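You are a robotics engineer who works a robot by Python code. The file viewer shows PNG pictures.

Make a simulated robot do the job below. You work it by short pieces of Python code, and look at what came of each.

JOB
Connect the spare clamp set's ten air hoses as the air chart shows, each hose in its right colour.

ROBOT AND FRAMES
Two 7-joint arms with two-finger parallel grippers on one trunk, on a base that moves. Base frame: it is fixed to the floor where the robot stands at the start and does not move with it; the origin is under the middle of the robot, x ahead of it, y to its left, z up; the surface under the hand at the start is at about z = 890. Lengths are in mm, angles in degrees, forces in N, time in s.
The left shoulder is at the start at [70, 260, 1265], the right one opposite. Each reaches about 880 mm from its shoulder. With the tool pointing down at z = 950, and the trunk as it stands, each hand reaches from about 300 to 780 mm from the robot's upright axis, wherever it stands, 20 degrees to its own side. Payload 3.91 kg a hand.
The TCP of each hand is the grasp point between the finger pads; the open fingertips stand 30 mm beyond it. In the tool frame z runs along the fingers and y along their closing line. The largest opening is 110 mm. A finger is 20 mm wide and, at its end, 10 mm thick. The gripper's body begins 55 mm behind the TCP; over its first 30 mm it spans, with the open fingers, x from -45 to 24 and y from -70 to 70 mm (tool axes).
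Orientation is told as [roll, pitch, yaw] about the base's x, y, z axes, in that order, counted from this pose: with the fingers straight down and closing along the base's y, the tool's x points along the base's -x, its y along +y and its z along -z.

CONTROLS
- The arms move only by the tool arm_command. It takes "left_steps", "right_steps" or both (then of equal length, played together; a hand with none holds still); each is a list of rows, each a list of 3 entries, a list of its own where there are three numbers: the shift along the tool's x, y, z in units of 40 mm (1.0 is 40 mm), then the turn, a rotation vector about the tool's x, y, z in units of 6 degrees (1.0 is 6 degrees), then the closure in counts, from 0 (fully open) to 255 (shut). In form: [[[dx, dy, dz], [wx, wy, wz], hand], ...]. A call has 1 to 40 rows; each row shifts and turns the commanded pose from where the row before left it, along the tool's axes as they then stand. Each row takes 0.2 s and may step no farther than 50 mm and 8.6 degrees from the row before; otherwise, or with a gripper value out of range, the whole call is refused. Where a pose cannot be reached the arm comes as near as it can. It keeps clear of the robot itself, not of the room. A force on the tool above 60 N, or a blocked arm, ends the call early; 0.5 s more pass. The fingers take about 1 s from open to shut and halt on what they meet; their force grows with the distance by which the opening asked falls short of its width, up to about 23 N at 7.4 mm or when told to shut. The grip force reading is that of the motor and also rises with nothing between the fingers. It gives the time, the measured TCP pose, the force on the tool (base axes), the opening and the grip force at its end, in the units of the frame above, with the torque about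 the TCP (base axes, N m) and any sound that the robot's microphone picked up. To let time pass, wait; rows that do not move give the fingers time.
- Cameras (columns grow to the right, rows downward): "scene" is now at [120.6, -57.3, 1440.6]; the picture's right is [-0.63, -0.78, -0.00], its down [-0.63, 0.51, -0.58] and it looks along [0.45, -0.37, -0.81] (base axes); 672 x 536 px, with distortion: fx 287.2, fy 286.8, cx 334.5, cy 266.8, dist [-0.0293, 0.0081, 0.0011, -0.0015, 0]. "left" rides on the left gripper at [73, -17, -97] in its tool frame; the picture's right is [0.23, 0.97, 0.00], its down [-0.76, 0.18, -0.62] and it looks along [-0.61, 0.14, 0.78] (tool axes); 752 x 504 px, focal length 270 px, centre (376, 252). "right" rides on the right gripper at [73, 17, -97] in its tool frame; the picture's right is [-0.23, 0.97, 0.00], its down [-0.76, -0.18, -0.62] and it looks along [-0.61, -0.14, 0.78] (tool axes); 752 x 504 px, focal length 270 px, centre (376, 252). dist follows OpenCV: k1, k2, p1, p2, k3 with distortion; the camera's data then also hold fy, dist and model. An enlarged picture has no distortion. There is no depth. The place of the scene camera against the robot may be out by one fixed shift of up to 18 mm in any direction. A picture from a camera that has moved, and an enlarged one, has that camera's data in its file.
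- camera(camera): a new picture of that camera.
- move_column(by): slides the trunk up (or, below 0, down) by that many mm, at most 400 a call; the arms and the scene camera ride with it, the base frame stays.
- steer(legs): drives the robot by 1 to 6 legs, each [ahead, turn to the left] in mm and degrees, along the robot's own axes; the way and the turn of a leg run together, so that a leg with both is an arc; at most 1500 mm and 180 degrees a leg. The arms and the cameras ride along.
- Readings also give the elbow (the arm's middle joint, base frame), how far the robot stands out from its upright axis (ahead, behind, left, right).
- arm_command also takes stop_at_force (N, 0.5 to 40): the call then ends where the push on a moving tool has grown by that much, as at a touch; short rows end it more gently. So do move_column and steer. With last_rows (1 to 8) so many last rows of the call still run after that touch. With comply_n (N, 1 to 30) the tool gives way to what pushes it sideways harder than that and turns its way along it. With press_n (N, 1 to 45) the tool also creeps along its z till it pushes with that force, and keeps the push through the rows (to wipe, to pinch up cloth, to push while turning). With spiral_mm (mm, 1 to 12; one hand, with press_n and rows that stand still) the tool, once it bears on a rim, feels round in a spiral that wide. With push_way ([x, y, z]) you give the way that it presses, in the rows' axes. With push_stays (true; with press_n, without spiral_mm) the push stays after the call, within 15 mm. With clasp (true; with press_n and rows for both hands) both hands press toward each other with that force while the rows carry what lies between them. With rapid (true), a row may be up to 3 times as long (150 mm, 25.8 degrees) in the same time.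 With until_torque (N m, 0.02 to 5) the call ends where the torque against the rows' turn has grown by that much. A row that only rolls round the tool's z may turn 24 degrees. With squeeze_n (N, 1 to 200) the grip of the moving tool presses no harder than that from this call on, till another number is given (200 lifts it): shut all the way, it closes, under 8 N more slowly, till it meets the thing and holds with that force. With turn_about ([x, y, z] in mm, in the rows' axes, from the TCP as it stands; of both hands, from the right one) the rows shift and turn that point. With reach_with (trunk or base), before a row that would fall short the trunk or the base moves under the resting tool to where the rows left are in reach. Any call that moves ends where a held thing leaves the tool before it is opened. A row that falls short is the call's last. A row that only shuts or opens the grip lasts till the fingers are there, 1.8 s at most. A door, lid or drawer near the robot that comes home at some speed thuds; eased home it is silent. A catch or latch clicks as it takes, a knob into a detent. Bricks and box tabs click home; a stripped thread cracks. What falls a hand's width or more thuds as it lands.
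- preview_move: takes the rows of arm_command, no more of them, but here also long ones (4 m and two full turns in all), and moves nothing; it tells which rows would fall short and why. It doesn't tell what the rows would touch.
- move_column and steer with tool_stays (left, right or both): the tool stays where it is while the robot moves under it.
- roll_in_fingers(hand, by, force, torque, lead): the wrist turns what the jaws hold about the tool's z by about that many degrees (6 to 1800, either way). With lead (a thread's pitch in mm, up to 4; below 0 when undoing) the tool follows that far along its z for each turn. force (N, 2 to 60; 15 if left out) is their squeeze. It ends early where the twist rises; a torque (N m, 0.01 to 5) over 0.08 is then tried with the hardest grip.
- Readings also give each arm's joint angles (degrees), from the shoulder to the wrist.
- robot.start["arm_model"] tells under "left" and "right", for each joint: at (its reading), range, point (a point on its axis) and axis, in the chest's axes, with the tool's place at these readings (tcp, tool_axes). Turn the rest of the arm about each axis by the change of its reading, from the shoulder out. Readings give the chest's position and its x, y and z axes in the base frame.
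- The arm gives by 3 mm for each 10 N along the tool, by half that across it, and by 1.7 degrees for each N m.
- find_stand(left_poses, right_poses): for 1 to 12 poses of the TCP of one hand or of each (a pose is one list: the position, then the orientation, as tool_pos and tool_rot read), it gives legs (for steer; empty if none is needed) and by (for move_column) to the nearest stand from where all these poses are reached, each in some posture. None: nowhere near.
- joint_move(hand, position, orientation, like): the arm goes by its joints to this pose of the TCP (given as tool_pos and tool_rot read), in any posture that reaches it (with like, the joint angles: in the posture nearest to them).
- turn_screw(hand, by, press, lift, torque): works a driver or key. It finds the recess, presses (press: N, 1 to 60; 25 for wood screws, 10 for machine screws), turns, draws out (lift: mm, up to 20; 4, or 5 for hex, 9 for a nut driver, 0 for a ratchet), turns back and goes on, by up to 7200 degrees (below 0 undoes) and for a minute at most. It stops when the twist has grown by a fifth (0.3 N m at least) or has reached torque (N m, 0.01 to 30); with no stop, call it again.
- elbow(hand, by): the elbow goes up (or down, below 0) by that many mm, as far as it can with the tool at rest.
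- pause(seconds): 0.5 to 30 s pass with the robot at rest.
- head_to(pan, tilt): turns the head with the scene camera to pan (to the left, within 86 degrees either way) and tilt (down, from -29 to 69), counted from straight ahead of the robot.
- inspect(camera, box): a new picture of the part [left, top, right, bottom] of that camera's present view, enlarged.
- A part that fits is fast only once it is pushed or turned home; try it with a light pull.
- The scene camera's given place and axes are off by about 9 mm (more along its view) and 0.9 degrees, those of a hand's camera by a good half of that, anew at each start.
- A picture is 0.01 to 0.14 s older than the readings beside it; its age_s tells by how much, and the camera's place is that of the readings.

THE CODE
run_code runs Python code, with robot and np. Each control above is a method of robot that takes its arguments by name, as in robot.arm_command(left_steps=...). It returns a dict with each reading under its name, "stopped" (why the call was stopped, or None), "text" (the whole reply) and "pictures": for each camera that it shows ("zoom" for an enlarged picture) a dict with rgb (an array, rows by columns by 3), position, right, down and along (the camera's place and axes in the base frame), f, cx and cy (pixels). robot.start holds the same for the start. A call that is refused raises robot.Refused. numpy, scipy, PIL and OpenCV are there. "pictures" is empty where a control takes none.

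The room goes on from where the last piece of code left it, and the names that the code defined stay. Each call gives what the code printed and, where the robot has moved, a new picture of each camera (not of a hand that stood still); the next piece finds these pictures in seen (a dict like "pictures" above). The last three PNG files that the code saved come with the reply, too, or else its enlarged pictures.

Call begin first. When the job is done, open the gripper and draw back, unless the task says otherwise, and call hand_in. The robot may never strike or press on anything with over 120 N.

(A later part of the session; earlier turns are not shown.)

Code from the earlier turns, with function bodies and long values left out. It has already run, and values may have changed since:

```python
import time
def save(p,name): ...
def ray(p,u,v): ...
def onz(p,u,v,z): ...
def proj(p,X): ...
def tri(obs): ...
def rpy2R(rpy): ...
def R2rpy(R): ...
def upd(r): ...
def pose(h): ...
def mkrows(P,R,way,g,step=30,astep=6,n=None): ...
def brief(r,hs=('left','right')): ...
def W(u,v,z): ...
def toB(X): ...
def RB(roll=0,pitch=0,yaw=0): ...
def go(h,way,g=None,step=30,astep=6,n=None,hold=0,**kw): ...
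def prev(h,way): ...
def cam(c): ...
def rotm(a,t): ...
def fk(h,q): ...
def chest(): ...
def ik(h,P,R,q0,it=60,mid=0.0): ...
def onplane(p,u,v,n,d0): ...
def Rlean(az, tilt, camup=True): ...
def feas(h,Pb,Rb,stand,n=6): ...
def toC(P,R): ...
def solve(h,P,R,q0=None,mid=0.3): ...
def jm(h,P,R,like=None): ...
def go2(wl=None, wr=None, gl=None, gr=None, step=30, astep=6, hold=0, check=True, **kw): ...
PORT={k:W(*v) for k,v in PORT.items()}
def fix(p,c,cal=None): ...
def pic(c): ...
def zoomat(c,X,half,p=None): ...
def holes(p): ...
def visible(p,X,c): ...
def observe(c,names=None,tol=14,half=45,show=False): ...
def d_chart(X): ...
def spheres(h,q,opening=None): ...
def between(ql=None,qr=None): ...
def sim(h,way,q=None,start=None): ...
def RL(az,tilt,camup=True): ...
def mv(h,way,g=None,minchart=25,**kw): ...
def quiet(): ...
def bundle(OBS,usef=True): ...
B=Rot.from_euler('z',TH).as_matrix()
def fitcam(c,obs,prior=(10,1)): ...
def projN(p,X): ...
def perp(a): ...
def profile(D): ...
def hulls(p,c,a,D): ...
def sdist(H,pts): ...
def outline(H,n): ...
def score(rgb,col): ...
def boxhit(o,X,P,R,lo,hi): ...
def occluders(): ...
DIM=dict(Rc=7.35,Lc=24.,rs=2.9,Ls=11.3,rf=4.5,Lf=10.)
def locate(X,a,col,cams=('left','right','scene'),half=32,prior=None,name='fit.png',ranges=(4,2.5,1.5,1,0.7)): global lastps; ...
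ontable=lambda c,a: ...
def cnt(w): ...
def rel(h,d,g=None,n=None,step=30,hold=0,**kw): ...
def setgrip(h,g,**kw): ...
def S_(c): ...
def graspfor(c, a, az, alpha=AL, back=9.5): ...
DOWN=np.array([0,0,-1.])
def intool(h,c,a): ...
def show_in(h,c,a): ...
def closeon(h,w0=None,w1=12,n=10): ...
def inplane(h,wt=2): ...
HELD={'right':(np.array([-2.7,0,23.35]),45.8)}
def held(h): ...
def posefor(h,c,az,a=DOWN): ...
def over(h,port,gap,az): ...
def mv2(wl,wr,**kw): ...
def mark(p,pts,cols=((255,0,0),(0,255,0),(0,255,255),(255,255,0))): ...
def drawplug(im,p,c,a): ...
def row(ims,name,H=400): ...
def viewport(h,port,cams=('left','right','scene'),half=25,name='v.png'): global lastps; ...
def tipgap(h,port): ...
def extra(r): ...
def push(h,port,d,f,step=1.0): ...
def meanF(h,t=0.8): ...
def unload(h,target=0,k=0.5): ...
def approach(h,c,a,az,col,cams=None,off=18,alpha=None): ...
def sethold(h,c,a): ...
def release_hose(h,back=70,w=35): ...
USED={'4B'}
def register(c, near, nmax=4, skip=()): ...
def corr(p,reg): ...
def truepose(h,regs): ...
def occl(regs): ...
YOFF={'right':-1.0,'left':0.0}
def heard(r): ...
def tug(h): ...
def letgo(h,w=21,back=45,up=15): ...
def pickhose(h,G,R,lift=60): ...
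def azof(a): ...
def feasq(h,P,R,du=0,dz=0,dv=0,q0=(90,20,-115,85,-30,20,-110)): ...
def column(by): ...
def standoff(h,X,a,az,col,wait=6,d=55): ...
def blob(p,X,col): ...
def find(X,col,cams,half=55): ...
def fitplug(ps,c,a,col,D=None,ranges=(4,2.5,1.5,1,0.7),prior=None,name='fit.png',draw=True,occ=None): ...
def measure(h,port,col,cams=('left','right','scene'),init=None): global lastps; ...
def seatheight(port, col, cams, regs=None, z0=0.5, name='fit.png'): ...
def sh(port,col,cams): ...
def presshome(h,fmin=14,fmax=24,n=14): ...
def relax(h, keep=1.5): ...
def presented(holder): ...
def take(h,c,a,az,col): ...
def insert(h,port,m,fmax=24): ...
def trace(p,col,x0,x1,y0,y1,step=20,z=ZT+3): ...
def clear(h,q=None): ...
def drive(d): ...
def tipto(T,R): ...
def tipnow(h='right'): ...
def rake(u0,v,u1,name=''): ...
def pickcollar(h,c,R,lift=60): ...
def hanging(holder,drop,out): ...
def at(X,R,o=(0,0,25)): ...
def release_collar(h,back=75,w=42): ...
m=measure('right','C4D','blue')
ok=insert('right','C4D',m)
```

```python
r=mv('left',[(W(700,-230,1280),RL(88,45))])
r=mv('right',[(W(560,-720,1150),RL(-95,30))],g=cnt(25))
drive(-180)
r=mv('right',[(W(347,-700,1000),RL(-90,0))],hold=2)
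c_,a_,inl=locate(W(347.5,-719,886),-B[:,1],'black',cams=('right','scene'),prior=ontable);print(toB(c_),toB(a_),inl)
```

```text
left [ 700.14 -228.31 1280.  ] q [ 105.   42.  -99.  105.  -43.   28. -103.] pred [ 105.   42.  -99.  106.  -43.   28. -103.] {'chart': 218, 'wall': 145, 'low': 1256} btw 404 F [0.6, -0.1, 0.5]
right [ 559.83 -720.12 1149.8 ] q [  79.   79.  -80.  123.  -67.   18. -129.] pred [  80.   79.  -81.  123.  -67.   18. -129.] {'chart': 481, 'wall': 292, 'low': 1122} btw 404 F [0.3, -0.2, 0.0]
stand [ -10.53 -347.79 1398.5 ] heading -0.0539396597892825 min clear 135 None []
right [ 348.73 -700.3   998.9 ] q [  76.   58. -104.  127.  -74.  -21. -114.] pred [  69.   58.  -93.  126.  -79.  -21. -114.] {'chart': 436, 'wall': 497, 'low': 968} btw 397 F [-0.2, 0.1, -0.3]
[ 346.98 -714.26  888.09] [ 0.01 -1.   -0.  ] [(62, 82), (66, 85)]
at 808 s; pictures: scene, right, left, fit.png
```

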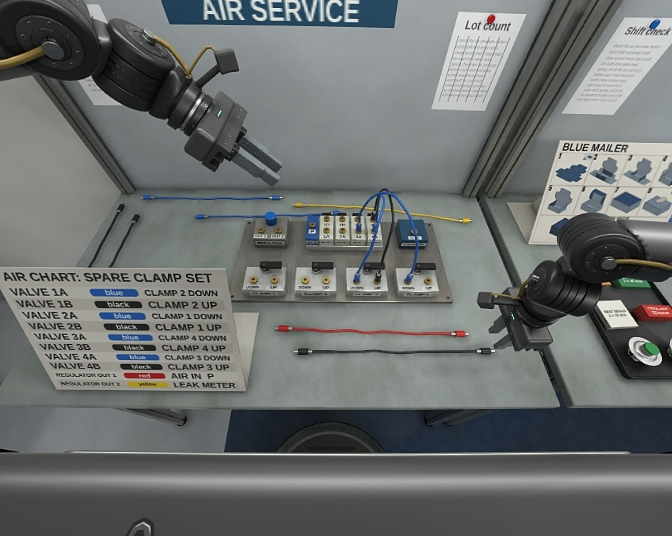

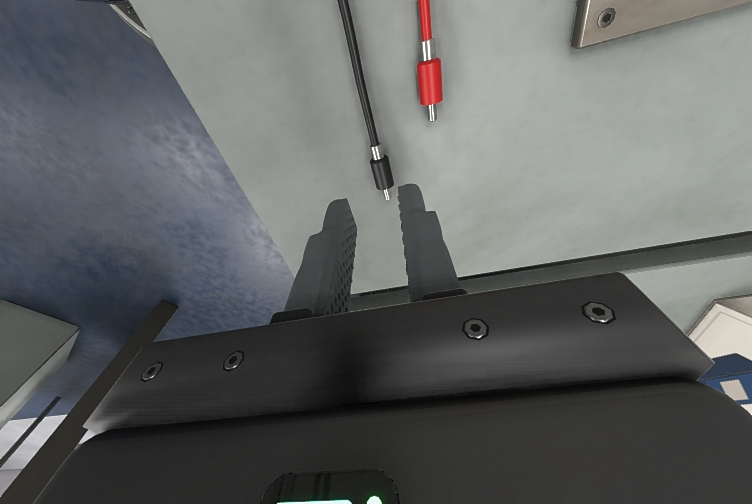

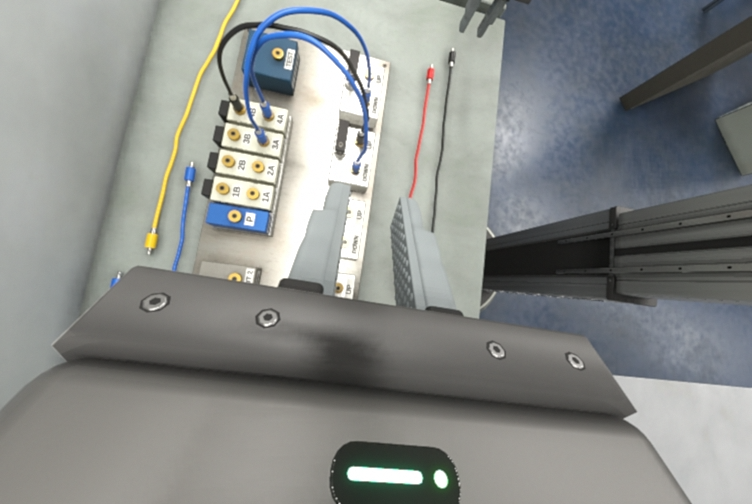

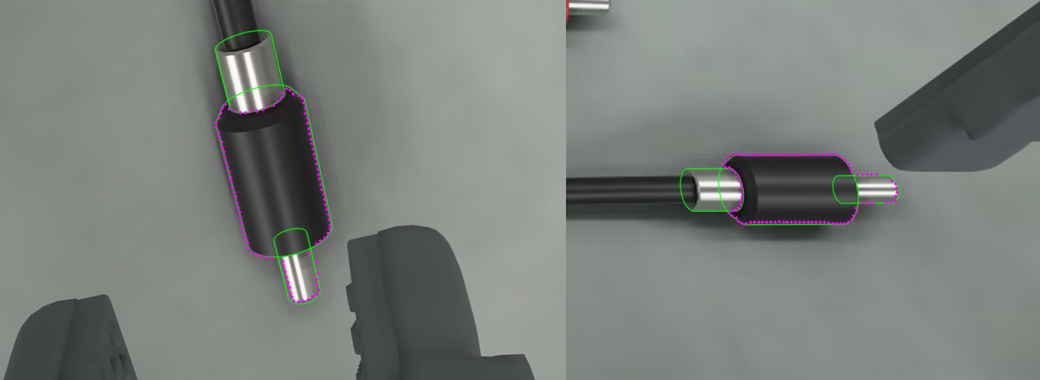

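```python
ok=pickcollar('right',c_,RL(azof(a_),0))
if ok:
    r=mv('right',[(W(360,-660,1150),RL(-90,15)),(W(380,-580,1380),RL(-90,28)),(W(400,-470,1480),RL(-90,38))],step=14,astep=4,hold=2)
    r=mv('right',[(W(550,-440,1490),RL(-90,38))],step=5,hold=2)
    r=mv('left',[(W(570,-195,1180),RL(85,48))],g=cnt(42),hold=1)
    upd(robot.pause(seconds=30))
    X=find(hanging('right',358,128),'black',('left','scene'),half=60)
```

```text
z 911.0 [-0.1, -0.6, -0.3]
right w 13.7 gf 22.9
w 13.7 []
right [ 400.11 -467.21 1477.  ] q [126.  42. -78. 117. -62.  42. -77.] pred [121.  42. -71. 116. -68.  42. -78.] {'chart': 409, 'wall': 447, 'low': 1341} btw 245 F [-0.2, 1.2, -0.6]
right [ 549.05 -438.42 1492.4 ] q [ 127.   25.  -95.   78.  -67.   49. -105.] pred [ 126.   25.  -94.   79.  -67.   49. -106.] {'chart': 414, 'wall': 299, 'low': 1341} btw 191 F [0.3, 1.3, -0.8]
left [ 570.46 -193.74 1180.9 ] q [  94.   40. -105.   89.  -39.   35. -122.] pred [  95.   40. -106.   89.  -38.   35. -121.] {'chart': 85, 'wall': 269, 'low': 1157} btw 271 F [0.0, -0.8, 0.5]
blob [ 547.31 -300.75 1113.25] [0.1 0.1]
at 869 s; pictures: scene, right, left, 1371_zoom.png, 1373_zoom.png
```

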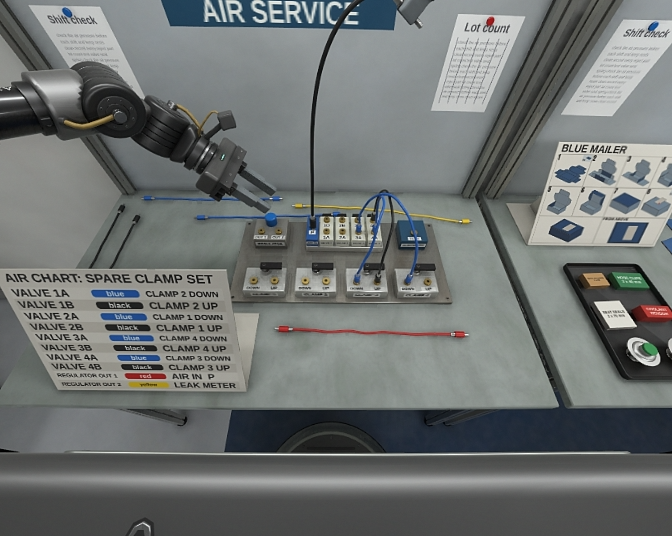

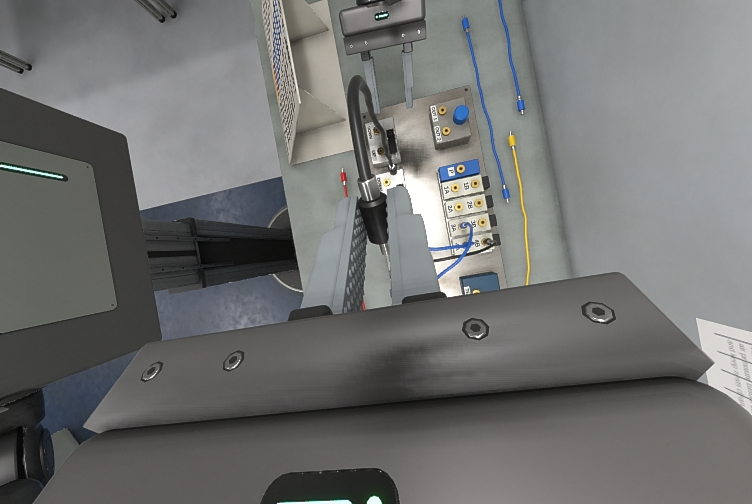

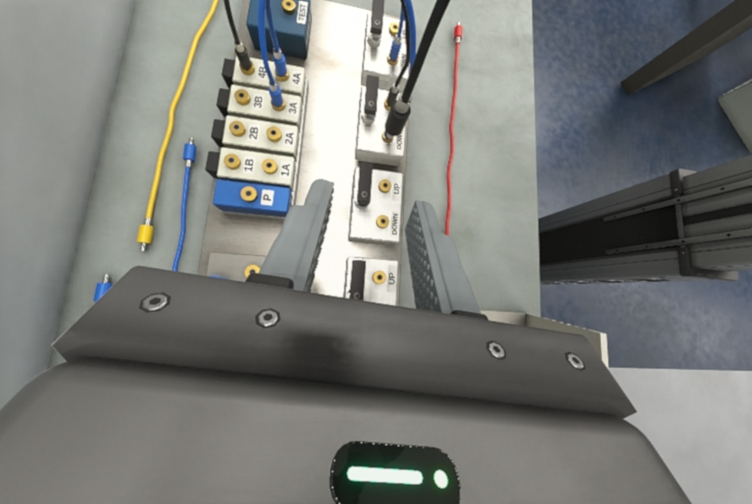

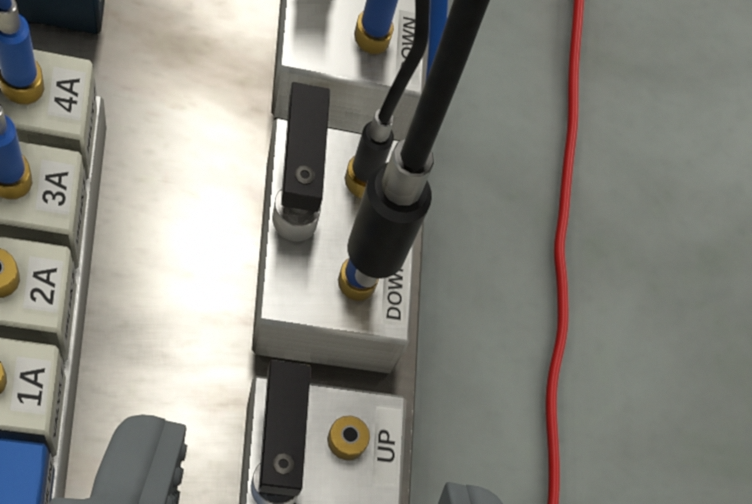

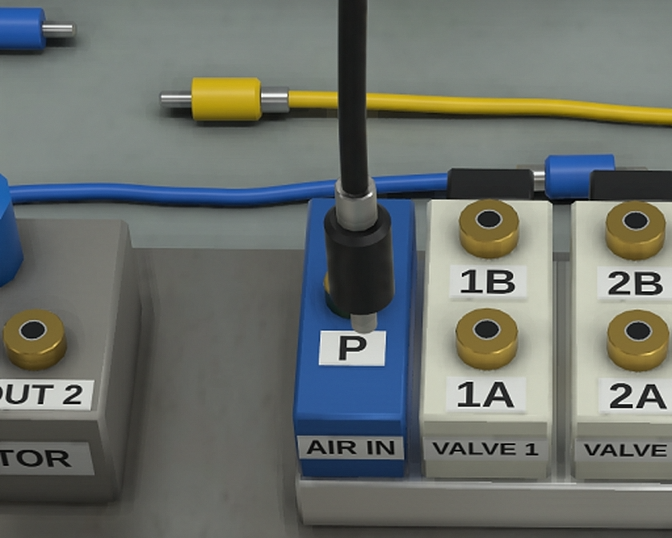

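```python
c_,a_=standoff('left',X+[0,0,4],DOWN,84,'black',wait=3)
ok=take('left',c_,a_,84,'black');print(ok)
```

```text
left [ 553.73 -233.35 1144.3 ] q [  91.   36. -105.   92.  -37.   28. -120.] pred [  91.   36. -105.   92.  -37.   28. -120.] {'chart': 60, 'wall': 284, 'low': 1121} btw 257 F [0.0, -0.6, -0.9]
[ 548.36 -300.9  1118.15] [ 0.  0. -1.] [(82, 88), (68, 84)]
[ 547.64 -300.65 1118.85] [ 0.01  0.03 -1.  ] [(77, 96), (54, 57)]
in tool [-1.79  1.77 22.27] alpha 47.1 side -0.4
held (array([-1.79,  0.  , 22.27]), 47.14008677523355)
left w 13.7 gf 23.1
True
at 879 s; pictures: scene, left, fit.png
```

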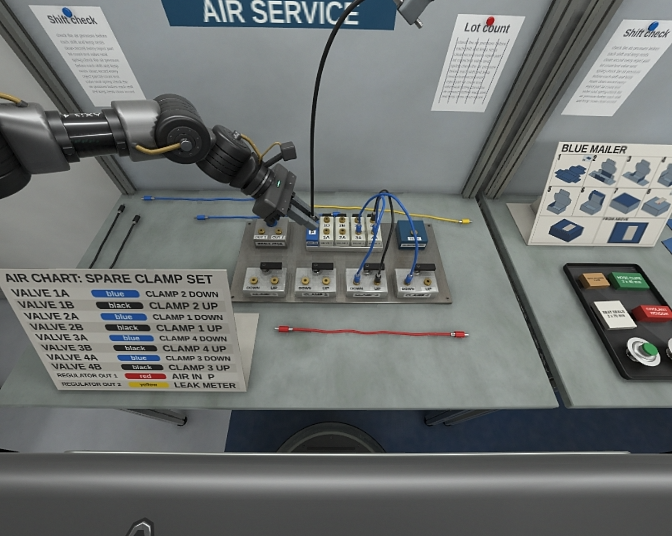

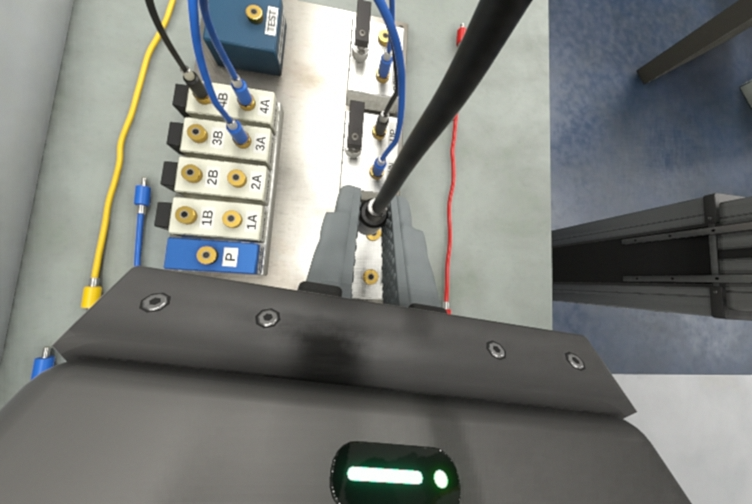

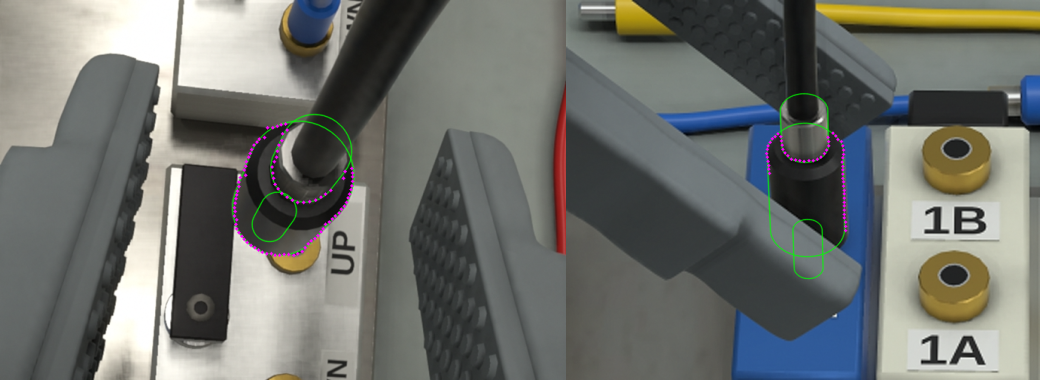

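```python
r=mv('left',[posefor('left',W(550,-285,1160),86)],step=12)
drive(180)
wl=[at(W(730,-250,1240),RL(88,40)),at(W(715,-240,1360),RL(82,28)),at(W(690,-270,1510),RL(78,22))]
wr=[at(W(730,-465,1400),RL(-92,55)),at(W(700,-470,1310),RL(-96,75)),at(W(663,-392,1210),RL(-100,88))]
r=mv2(wl,wr,step=15,astep=4,hold=3)
if r:
    X0=pose('right')[0]+pose('right')[1][:,2]*25
    release_collar('right')
    r=mv('right',[(W(660,-490,1230),RL(-90,52))],hold=1)
    upd(robot.pause(seconds=20))
    X=find(X0-[0,0,15],'black',('right','scene'),half=50)
```

```text
left [ 548.7  -270.21 1178.  ] q [  92.   34. -101.   95.  -37.   24. -113.] pred [  92.   34. -101.   95.  -37.   24. -113.] {'chart': 69, 'wall': 292, 'low': 1153} btw 211 F [-0.5, -0.2, 0.0]
stand [ 171.48 -347.84 1399.6 ] heading 0.1460603402107168 min clear 69 None []
left [ 695.09 -259.92 1530.9 ] q [ 144.   10. -119.   70.  -72.   70. -125.] {'chart': 243, 'wall': 141, 'low': 1339} F [-0.5, 0.1, -0.3] w 13.7
right [ 660.79 -416.65 1209.8 ] q [  60.   49.  -83.  115.   -2.   14. -116.] {'chart': 313, 'wall': 201, 'low': 1162} F [0.2, 0.0, 0.3] w 13.7
btw 302
right [ 660.35 -490.8  1229.6 ] q [  88.   52.  -87.  115.  -43.   21. -108.] pred [  87.   52.  -86.  115.  -44.   20. -108.] {'chart': 365, 'wall': 189, 'low': 1208} btw 265 F [0.8, 0.7, -0.1]
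blob [ 662.89 -387.15 1179.25] [0.3 0.3]
at 917 s; pictures: scene, right, left, 1402_zoom.png, 1404_zoom.png
```

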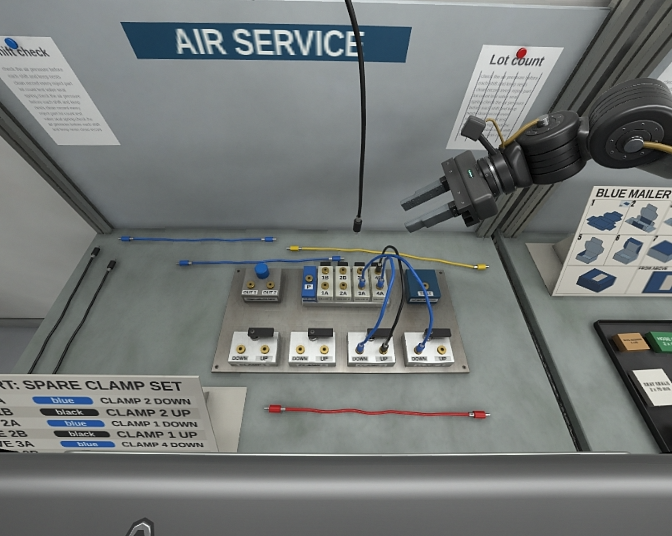

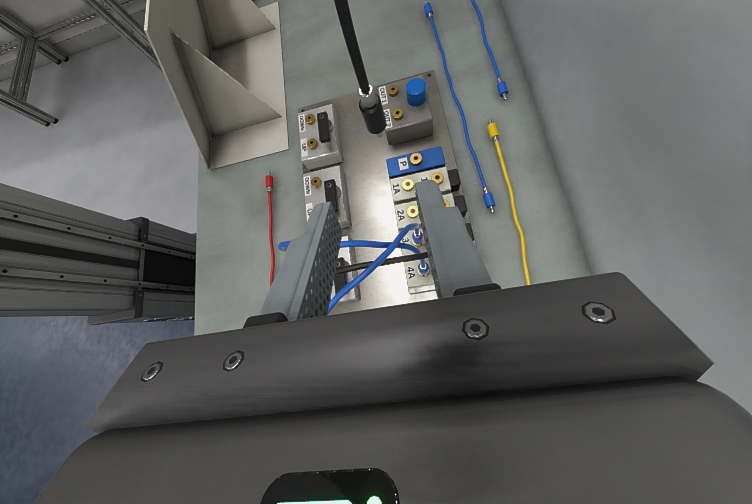

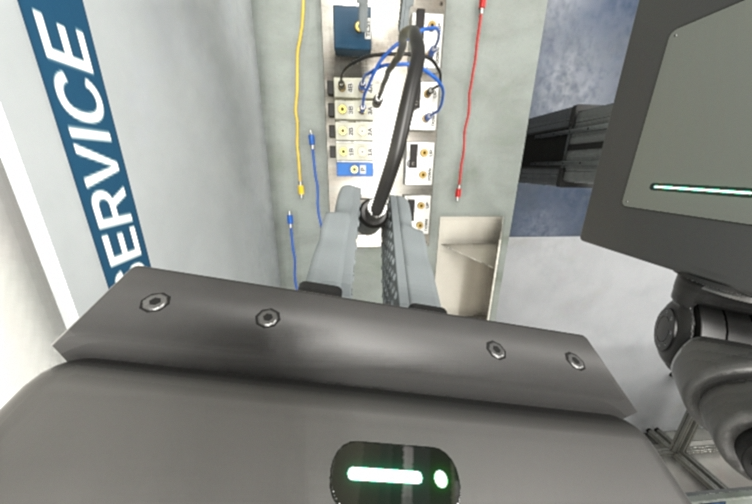

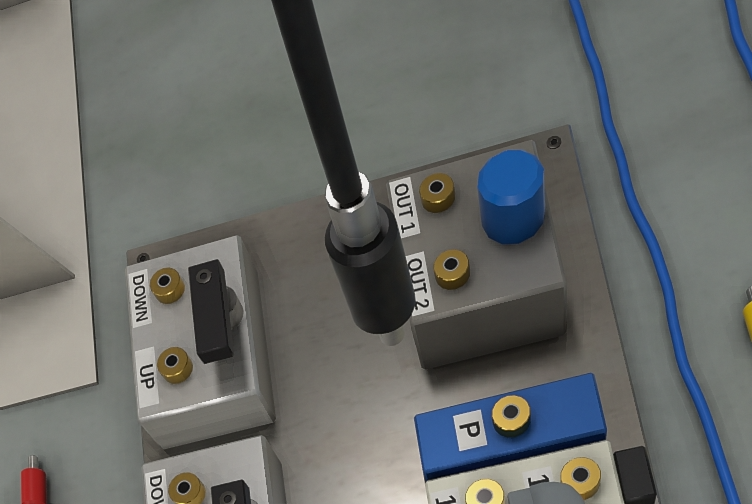

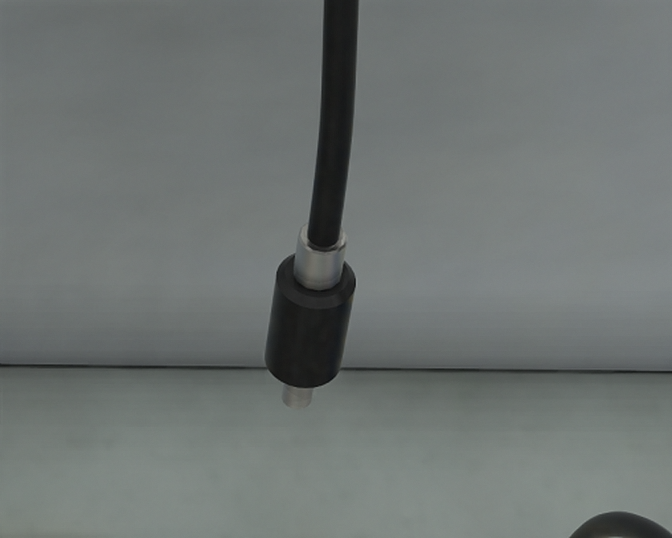

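```python
c_,a_=standoff('right',X+[0,0,4],DOWN,-85,'black',wait=4)
ok=take('right',c_,a_,-85,'black');print(ok)
if ok:
    wl=[posefor('left',W(700,-270,1330),84,W(0,0.2,-0.98)/np.linalg.norm([0.2,0.98])),posefor('left',W(720,-310,1130),86),posefor('left',W(726,-390,1040),88),over('left','3B',30,88)]
    wr=[posefor('right',W(660,-470,1215),-88),posefor('right',W(665,-540,1200),-90),posefor('right',W(670,-590,1165),-90),posefor('right',W(670,-605,1140),-90)]
    r=mv2(wl,wr,step=16,astep=4,hold=2)
    if r:
        r=go('left',over('left','3B',6,88),step=6,hold=2)
        m=measure('left','3B','black')
```

```text
right [ 668.47 -455.53 1212.7 ] q [  90.   43.  -89.  111.  -48.   19. -110.] pred [  90.   43.  -89.  110.  -48.   20. -110.] {'chart': 342, 'wall': 174, 'low': 1187} btw 230 F [-0.4, 0.7, -0.8]
[ 662.52 -387.47 1185.04] [ 0.01  0.03 -1.  ] [(80, 87), (83, 85)]
[ 663.71 -387.63 1183.86] [ 0.01  0.03 -1.  ] [(73, 96), (58, 62)]
in tool [-4.    1.41 23.74] alpha 45.7 side -0.3
held (array([-4.  ,  0.  , 23.74]), 45.74022237818881)
right w 13.6 gf 23.0
True
left [ 723.42 -402.17 1019.2 ] q [  75.   14. -105.   77.  -27.   13. -118.] {'chart': 123, 'wall': 121, 'low': 995} F [1.5, -1.1, 0.1] w 13.7
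right [ 670.16 -619.46 1159.9 ] q [  85.   61.  -92.  105.  -51.   28. -129.] {'chart': 481, 'wall': 178, 'low': 1135} F [0.5, -0.1, -0.6] w 13.5
btw 198
 reg left [] [0. 0. 0.] [0. 0. 0.] rms -1
 reg right ['P'] [ 0.13 -0.12 -0.12] [-0.02 -0.   -0.01] rms 0.0
 reg scene ['2A', '1A', 'P', 'C2U'] [-0.17 -0.05  0.13] [-0.01  0.01 -0.01] rms 0.01
in tool [-2.08  0.02 22.71] alpha 48.6 side -0.0 [(51, 73), (34, 59), (23, 27)] 
tip-port [ 0.89 -0.11  6.04] axis deg [0.01 1.28]
at 937 s; pictures: scene, right, left, fit.png
```

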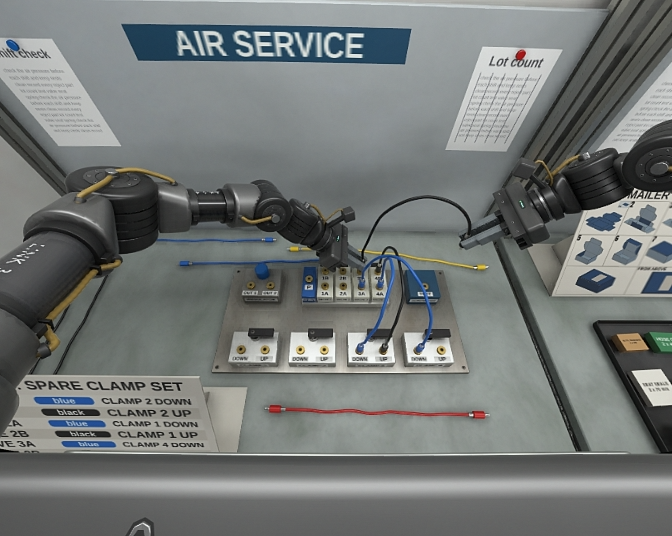

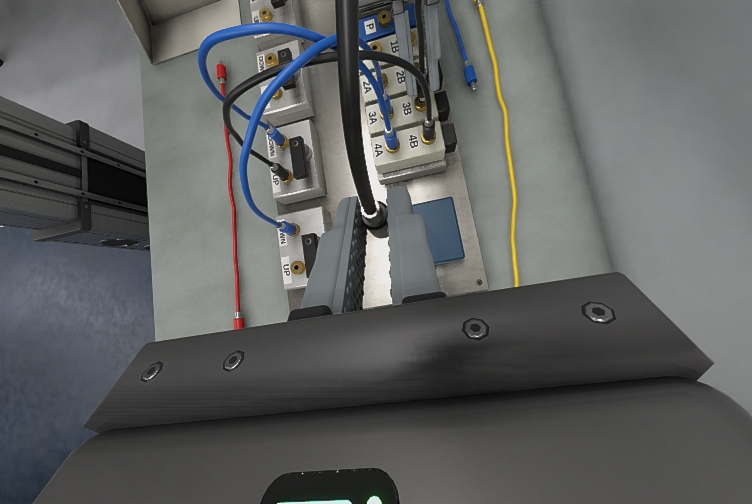

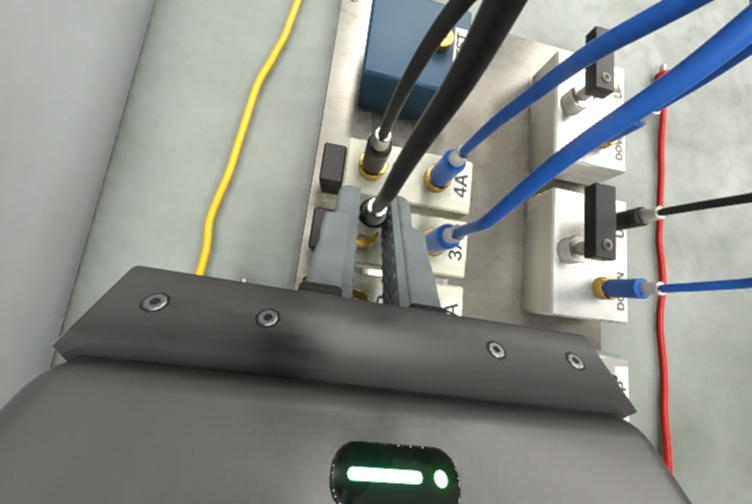

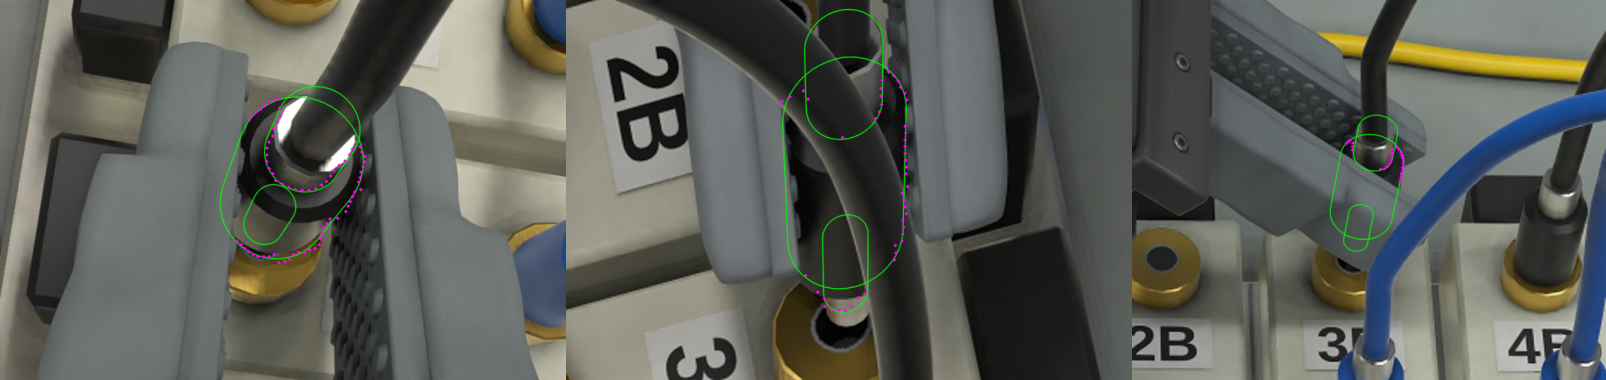

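```python
r=mv('right',[posefor('right',W(725,-605,1135),-88)],step=10,hold=2)
m=measure('left','3B','black',init=(m['o'],46.5))
```

```text
right [ 726.25 -620.41 1154.2 ] q [  87.   53.  -94.   89.  -53.   35. -137.] pred [  87.   53.  -95.   89.  -53.   35. -137.] {'chart': 483, 'wall': 119, 'low': 1130} btw 190 F [0.0, -0.4, 0.3]
 reg left [] [0. 0. 0.] [0. 0. 0.] rms -1
 reg right [] [0. 0. 0.] [0. 0. 0.] rms -1
 reg scene ['2A', '1A', 'P', 'C2U'] [-0.15 -0.03  0.1 ] [-0.    0.01 -0.01] rms 0.0
in tool [-2.38  0.09 22.95] alpha 48.5 side -0.0 [(46, 73), (16, 44), (24, 26)] 
tip-port [ 0.91 -0.07  5.66] axis deg [0.02 1.21]
at 939 s; pictures: scene, right, fit.png
```

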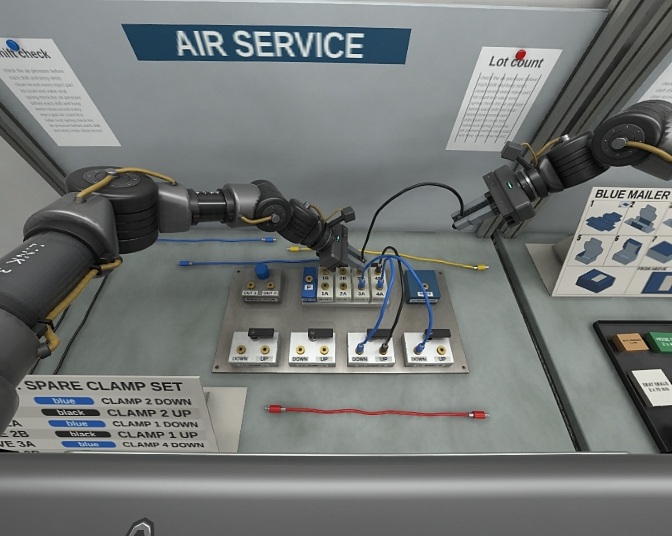

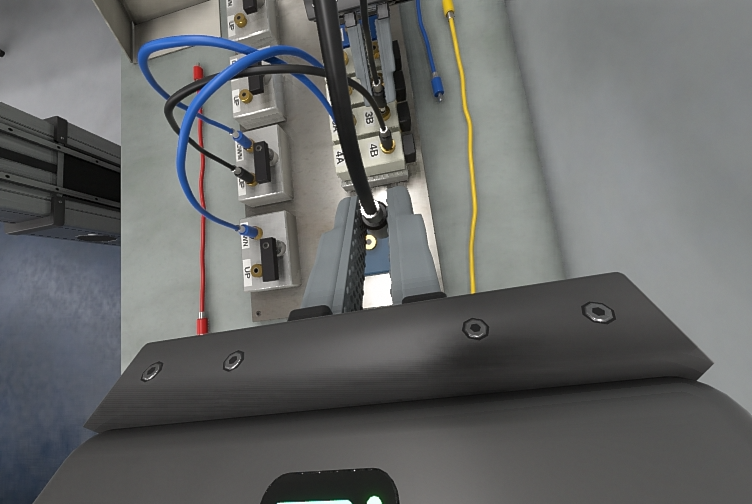

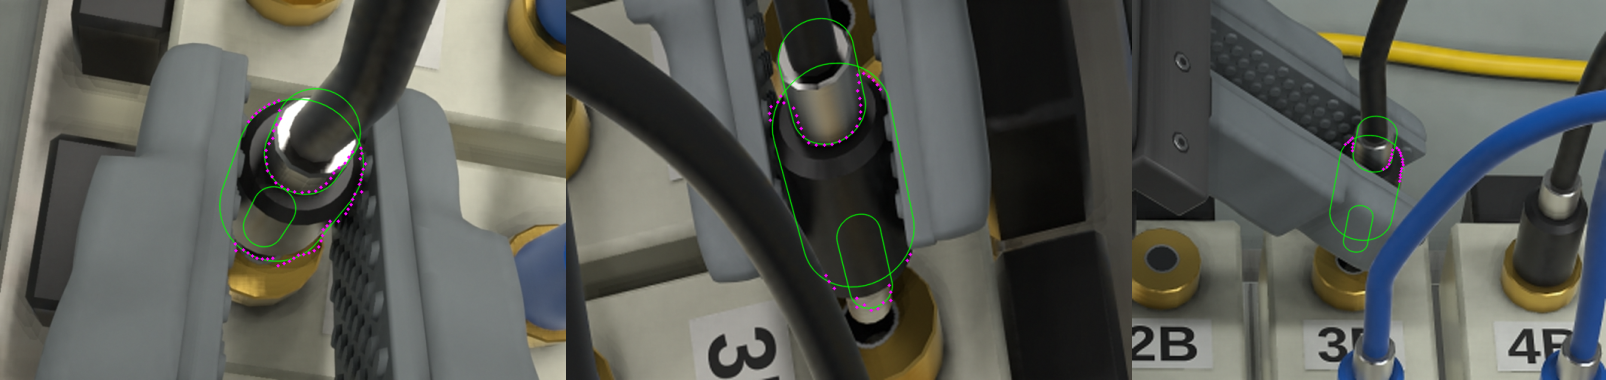

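```python
z=lastps[1];k=504/380
hole=onz(z,(875-566)*k,327*k,PORT['3B'][2]);tip=onz(z,(871-566)*k,309*k,PORT['3B'][2]+5.7)
print(toB(hole-PORT['3B']),toB(tip-hole))
m['tip']=PORT['3B']+(tip-hole)*[1,1,0]*0.8+(m['tip']-PORT['3B'])*[0.2,0.2,1];print(toB(m['tip']-PORT['3B']))
ok=insert('left','3B',m);print(ok)
```

```text
[ 0.29 -1.46  0.  ] [ 0.14 -1.25  5.7 ]
[ 0.29 -1.01  5.66]
  depth:force ['-0.2:1.8', '3.7:2.4', '5.3:3.6', '6.6:6.5', '6.0:10.0', '8.9:9.5', '10.5:8.5 snap', '10.8:12.8', '10.8:17.5']
  rest [-0.43 -1.13  2.51]
True
at 957 s; pictures: scene, left
```

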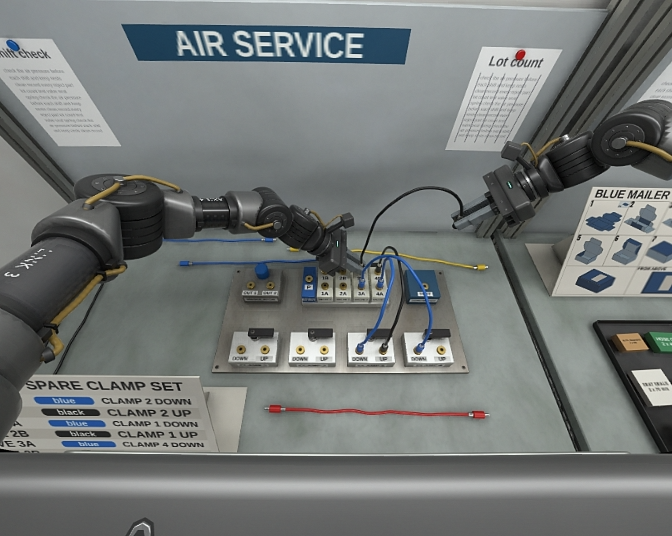

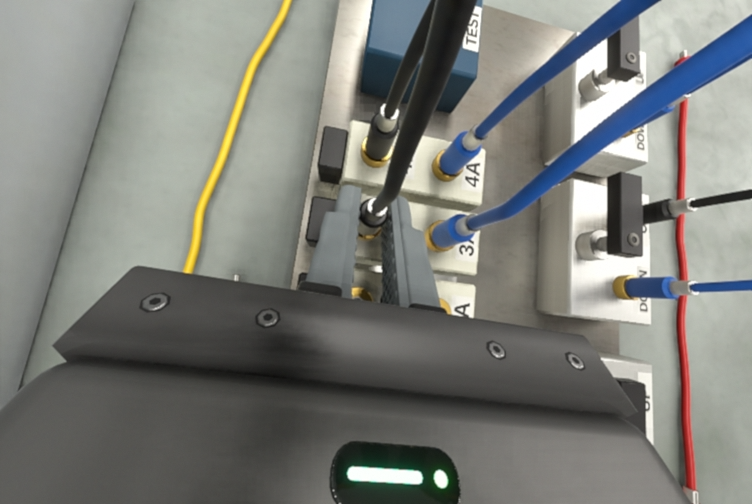

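```python
USED.add('3B')
r=mv('right',[posefor('right',W(620,-615,1070),-90),posefor('right',W(530,-600,1010),-91),over('right','C4U',22,-91)],step=10,astep=3,hold=2)
print(meanF('right'))
r=go('right',over('right','C4U',6,-91),step=5,hold=2);print(meanF('right'))
m=measure('right','C4U','black')
```

```text
right [ 521.26 -607.97  997.  ] q [  63.   68. -105.  119.  -27.    7. -141.] pred [  59.   68. -101.  118.  -28.    8. -142.] {'chart': 425, 'wall': 329, 'low': 971} btw 230 F [0.5, 0.5, -0.5]
[-0.21  0.35  0.34]
[-0.09 -0.07 -0.22]
 reg left ['TEST'] [-0.45 -0.    0.16] [-0.    0.01 -0.02] rms 0.0
 reg right ['TEST'] [ 0.44 -0.99  0.11] [-0.03 -0.   -0.03] rms 0.01
 reg scene ['C2U', 'C2D', '2A', '1A'] [-0.13 -0.04  0.08] [-0.01  0.01 -0.01] rms 0.01
in tool [-3.6  -0.43 23.23] alpha 48.9 side -0.4 [(10, 46), (36, 67), (22, 58)] 
tip-port [ 0.09 -3.19  5.98] axis deg [-0.41 -3.11]
at 966 s; pictures: scene, right, fit.png
```

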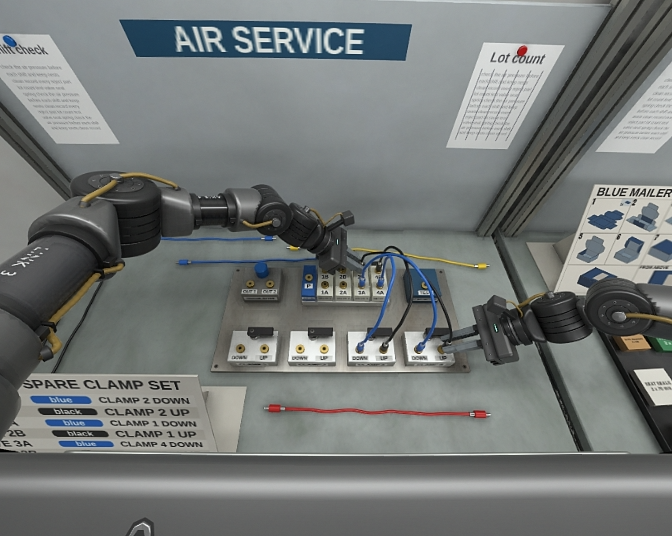

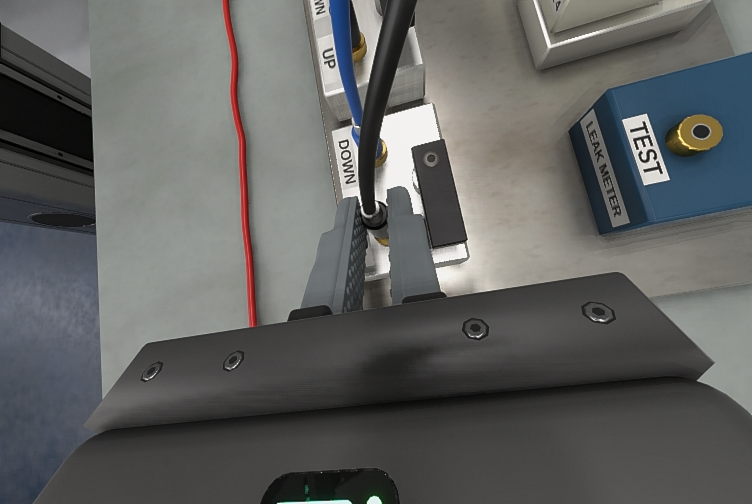

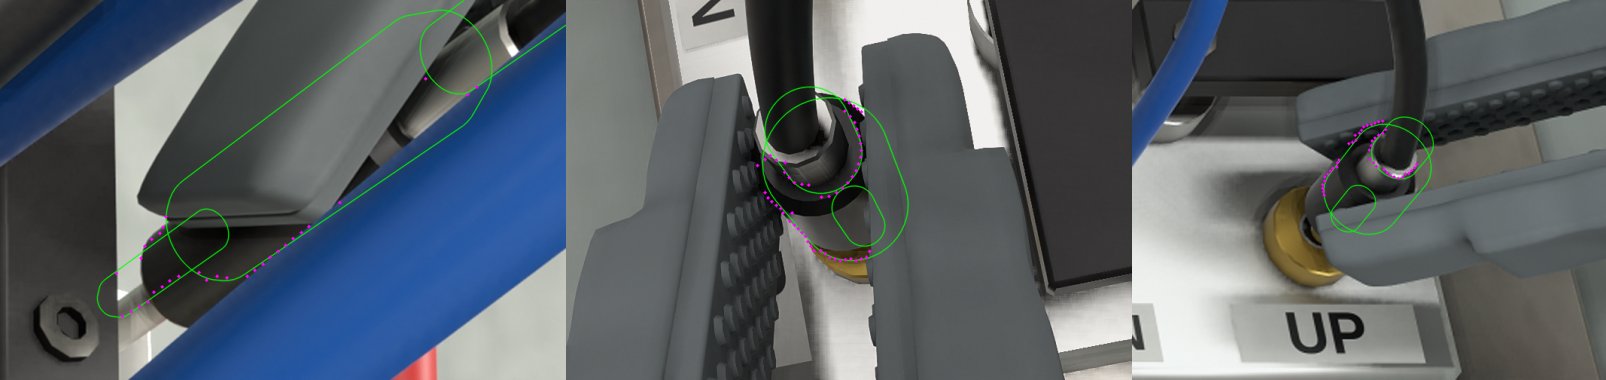

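```python
def measure(h,port,col,cams=('left','right','scene'),init=None,starts=((0,0),(2.5,0),(5,0),(-2.5,0),(1.5,-3),(1.5,3))):
    regs={};ps=[]
    for cm in cams:
        p=pic(cm)
        if not visible(p,held(h)[0],cm):continue
        regs[cm]=register(cm,PORT[port],nmax=5);ps.append(corr(zoomat(cm,held(h)[0]+[0,0,-4],27,p),regs[cm]))
    P,R=truepose(h,regs);o,al0=init or HELD[h];res=[];oc=occl(regs)
    for ds,da in starts:
        t=np.radians(al0+da);a0=R@np.array([-np.sin(t),0,np.cos(t)]);c0=P+R@(o*[1,0,1]+[0,YOFF[h],0])+a0*ds
        pr=lambda c,a:np.array([((c-P)@R[:,1]-YOFF[h])*0.8,a@R[:,1]*40,np.cross(a0,a)@R[:,1]*6,(c-c0)@a0*0.25])
        c,a,inl=fitplug(ps,c0,a0,col,prior=pr,ranges=(2.5,1.5,1.0,0.6),occ=oc,draw=False)
        res.append((sum(i for i,_ in inl),c,a,inl));print('   start',ds,da,res[-1][0],toB(c+a*(12+DIM['Ls'])-PORT[port]))
    _,c,a,inl=max(res,key=lambda x:x[0])
    row([drawplug(mark(p,[PORT[port]]),p,c,a) for p in ps],'fit.png')
    global lastps;lastps=ps
    o=R.T@(c-P);d=R.T@a;al=np.degrees(np.arctan2(-d[0],d[2]));tip=c+a*(12+DIM['Ls'])
    print('in tool',o,'alpha',round(al,1),'side',round(np.degrees(np.arcsin(d[1])),1),inl,'\ntip-port',toB(tip-PORT[port]),'axis deg',np.degrees(toB(a)[:2]))
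    return dict(c=c,a=a,tip=tip,o=o,al=al)
t0=time.time();m=measure('right','C4U','black');print(time.time()-t0)
```

```text
reg left ['TEST'] [-0.45 -0.    0.16] [-0.    0.01 -0.02] rms 0.0
 reg right ['TEST'] [ 0.44 -0.99  0.11] [-0.03 -0.   -0.03] rms 0.01
 reg scene ['C2U', 'C2D', '2A', '1A'] [-0.12 -0.04  0.1 ] [-0.01  0.01 -0.01] rms 0.01
   start 0 0 71 [ 0.02 -3.11  5.83]
   start 2.5 0 68 [-0.27 -2.52  1.69]
   start 5 0 74 [-0.41 -2.27  0.26]
   start -2.5 0 74 [ 0.1  -3.15  6.04]
   start 1.5 -3 74 [-0.19 -2.78  3.62]
   start 1.5 3 67 [-0.29 -2.68  2.07]
in tool [-6.98 -1.08 27.97] alpha 49.2 side -0.0 [(8, 51), (32, 54), (34, 49)] 
tip-port [-0.41 -2.27  0.26] axis deg [-0.06 -3.42]
30.238574504852295
at 966 s; pictures: fit.png
```

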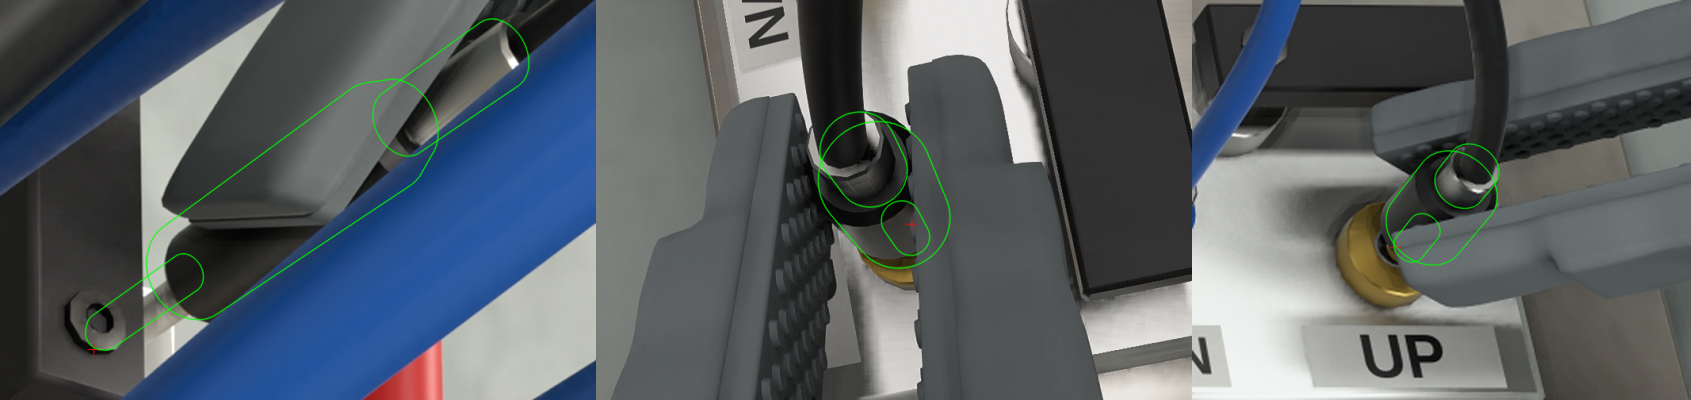

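```python
r=rel('right',[0,0,5],step=2.5,hold=1)
print('left',relax('left'));letgo('left',w=24)
r=mv('left',[(W(700,-290,1100),RL(88,48))],g=cnt(50),step=15)
print('3B',sh('3B','black',['left','scene']))
way=[(W(560,-290,1150),RL(88,48)),(W(440,-330,1130),RL(92,48)),(W(425,-440,1050),RL(100,52))]
print(prev('left',way),sim('left',way))
```

```text
left [-0.94 -2.21  1.14]
left w 24.8 []
left [ 700.33 -288.15 1099.  ] q [  84.   33. -104.   98.  -30.   14. -115.] pred [  83.   34. -103.   99.  -31.   14. -115.] {'chart': 154, 'wall': 145, 'low': 1074} btw 318 F [-0.1, 0.7, 0.1]
3B (np.float64(-0.27), [(70, 89), (55, 87)])
left hand would fall short: row 2 (row 2: joint 4 at its end (1 is at the shoulder); short by 40.0 mm and 1.0 degrees; another posture of the arm reaches the last pose; with reach_with the robot looks for a place from which the rows are in reach) (array([  69.,    8., -127.,  131.,    6.,  -55., -109.]), np.float64(29.5), {'chart': 17, 'wall': 180, 'low': 1027, 'other': 144})
at 977 s; pictures: scene, right, left, fit.png
```

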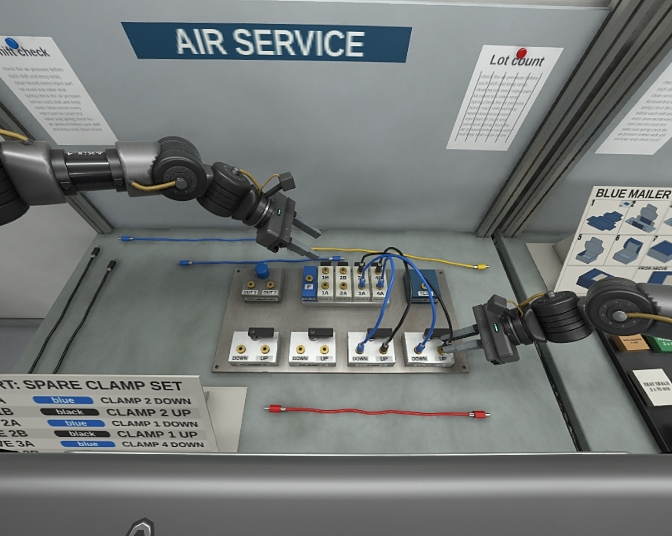

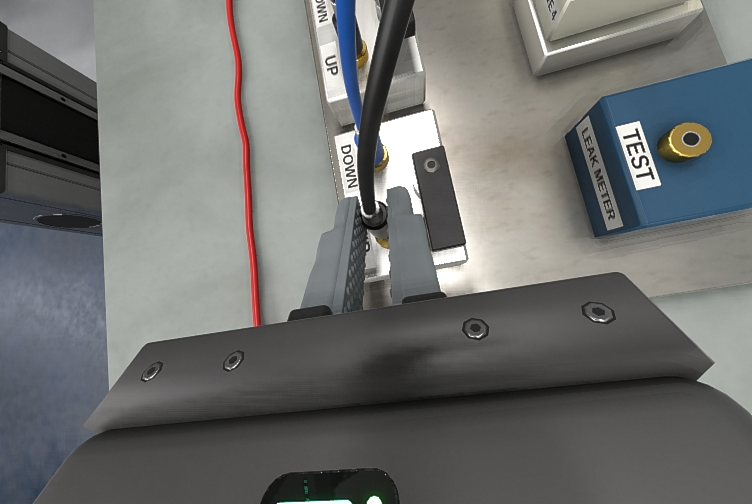

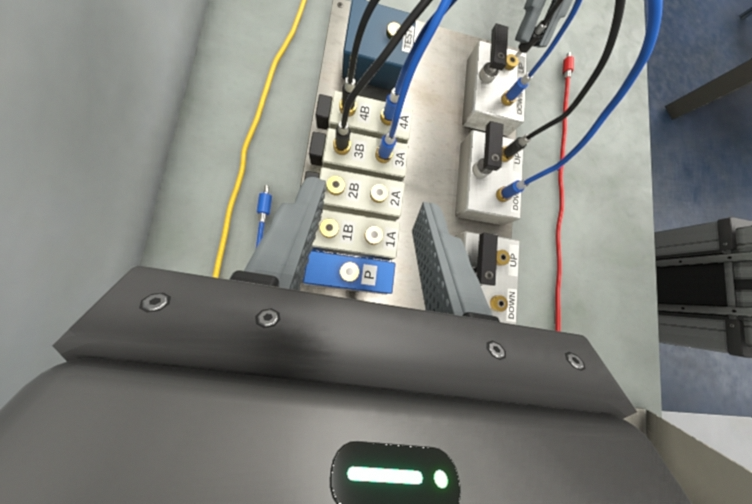

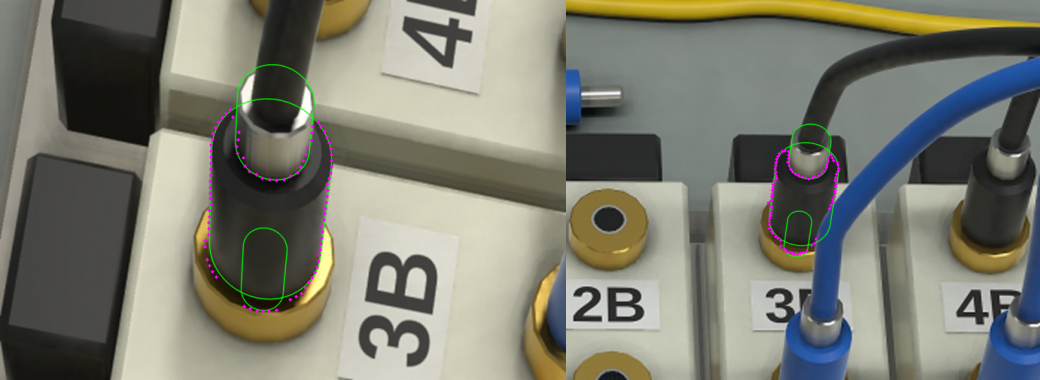

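```python
r=mv('left',[(W(580,-310,1040),RL(96,62))],step=15,hold=2)
m=measure('right','C4U','black',init=(np.array([-5,0,26.]),46.5),starts=((0,0),(2.5,0),(-2.5,0)))
```

```text
left [ 579.98 -310.7  1042.1 ] q [  62.   41. -104.  116.   -9.   -5. -124.] pred [  62.   41. -104.  116.   -9.   -5. -124.] {'chart': 62, 'wall': 275, 'low': 1022} btw 248 F [-0.1, 0.8, 0.3]
 reg left ['C4U', 'TEST', 'C2U', '2A', '2B'] [-0.28 -0.28 -0.46] [-0.01  0.   -0.07] rms 0.01
 reg right ['TEST'] [0.12 0.41 0.23] [ 0.01 -0.01  0.01] rms 0.0
 reg scene ['C2U', '2A', '2B', '1A'] [-0.23 -0.04  0.26] [-0.    0.01 -0.01] rms 0.02
   start 0 0 78 [-1.72 -0.32  7.7 ]
   start 2.5 0 94 [-1.52  1.29  7.49]
   start -2.5 0 82 [-1.68 -0.26  8.29]
in tool [-6.33 -0.42 26.88] alpha 47.2 side 0.1 [(32, 43), (47, 61), (15, 51)] 
tip-port [-1.52  1.29  7.49] axis deg [ 0.08 -1.38]
at 979 s; pictures: scene, left, fit.png
```

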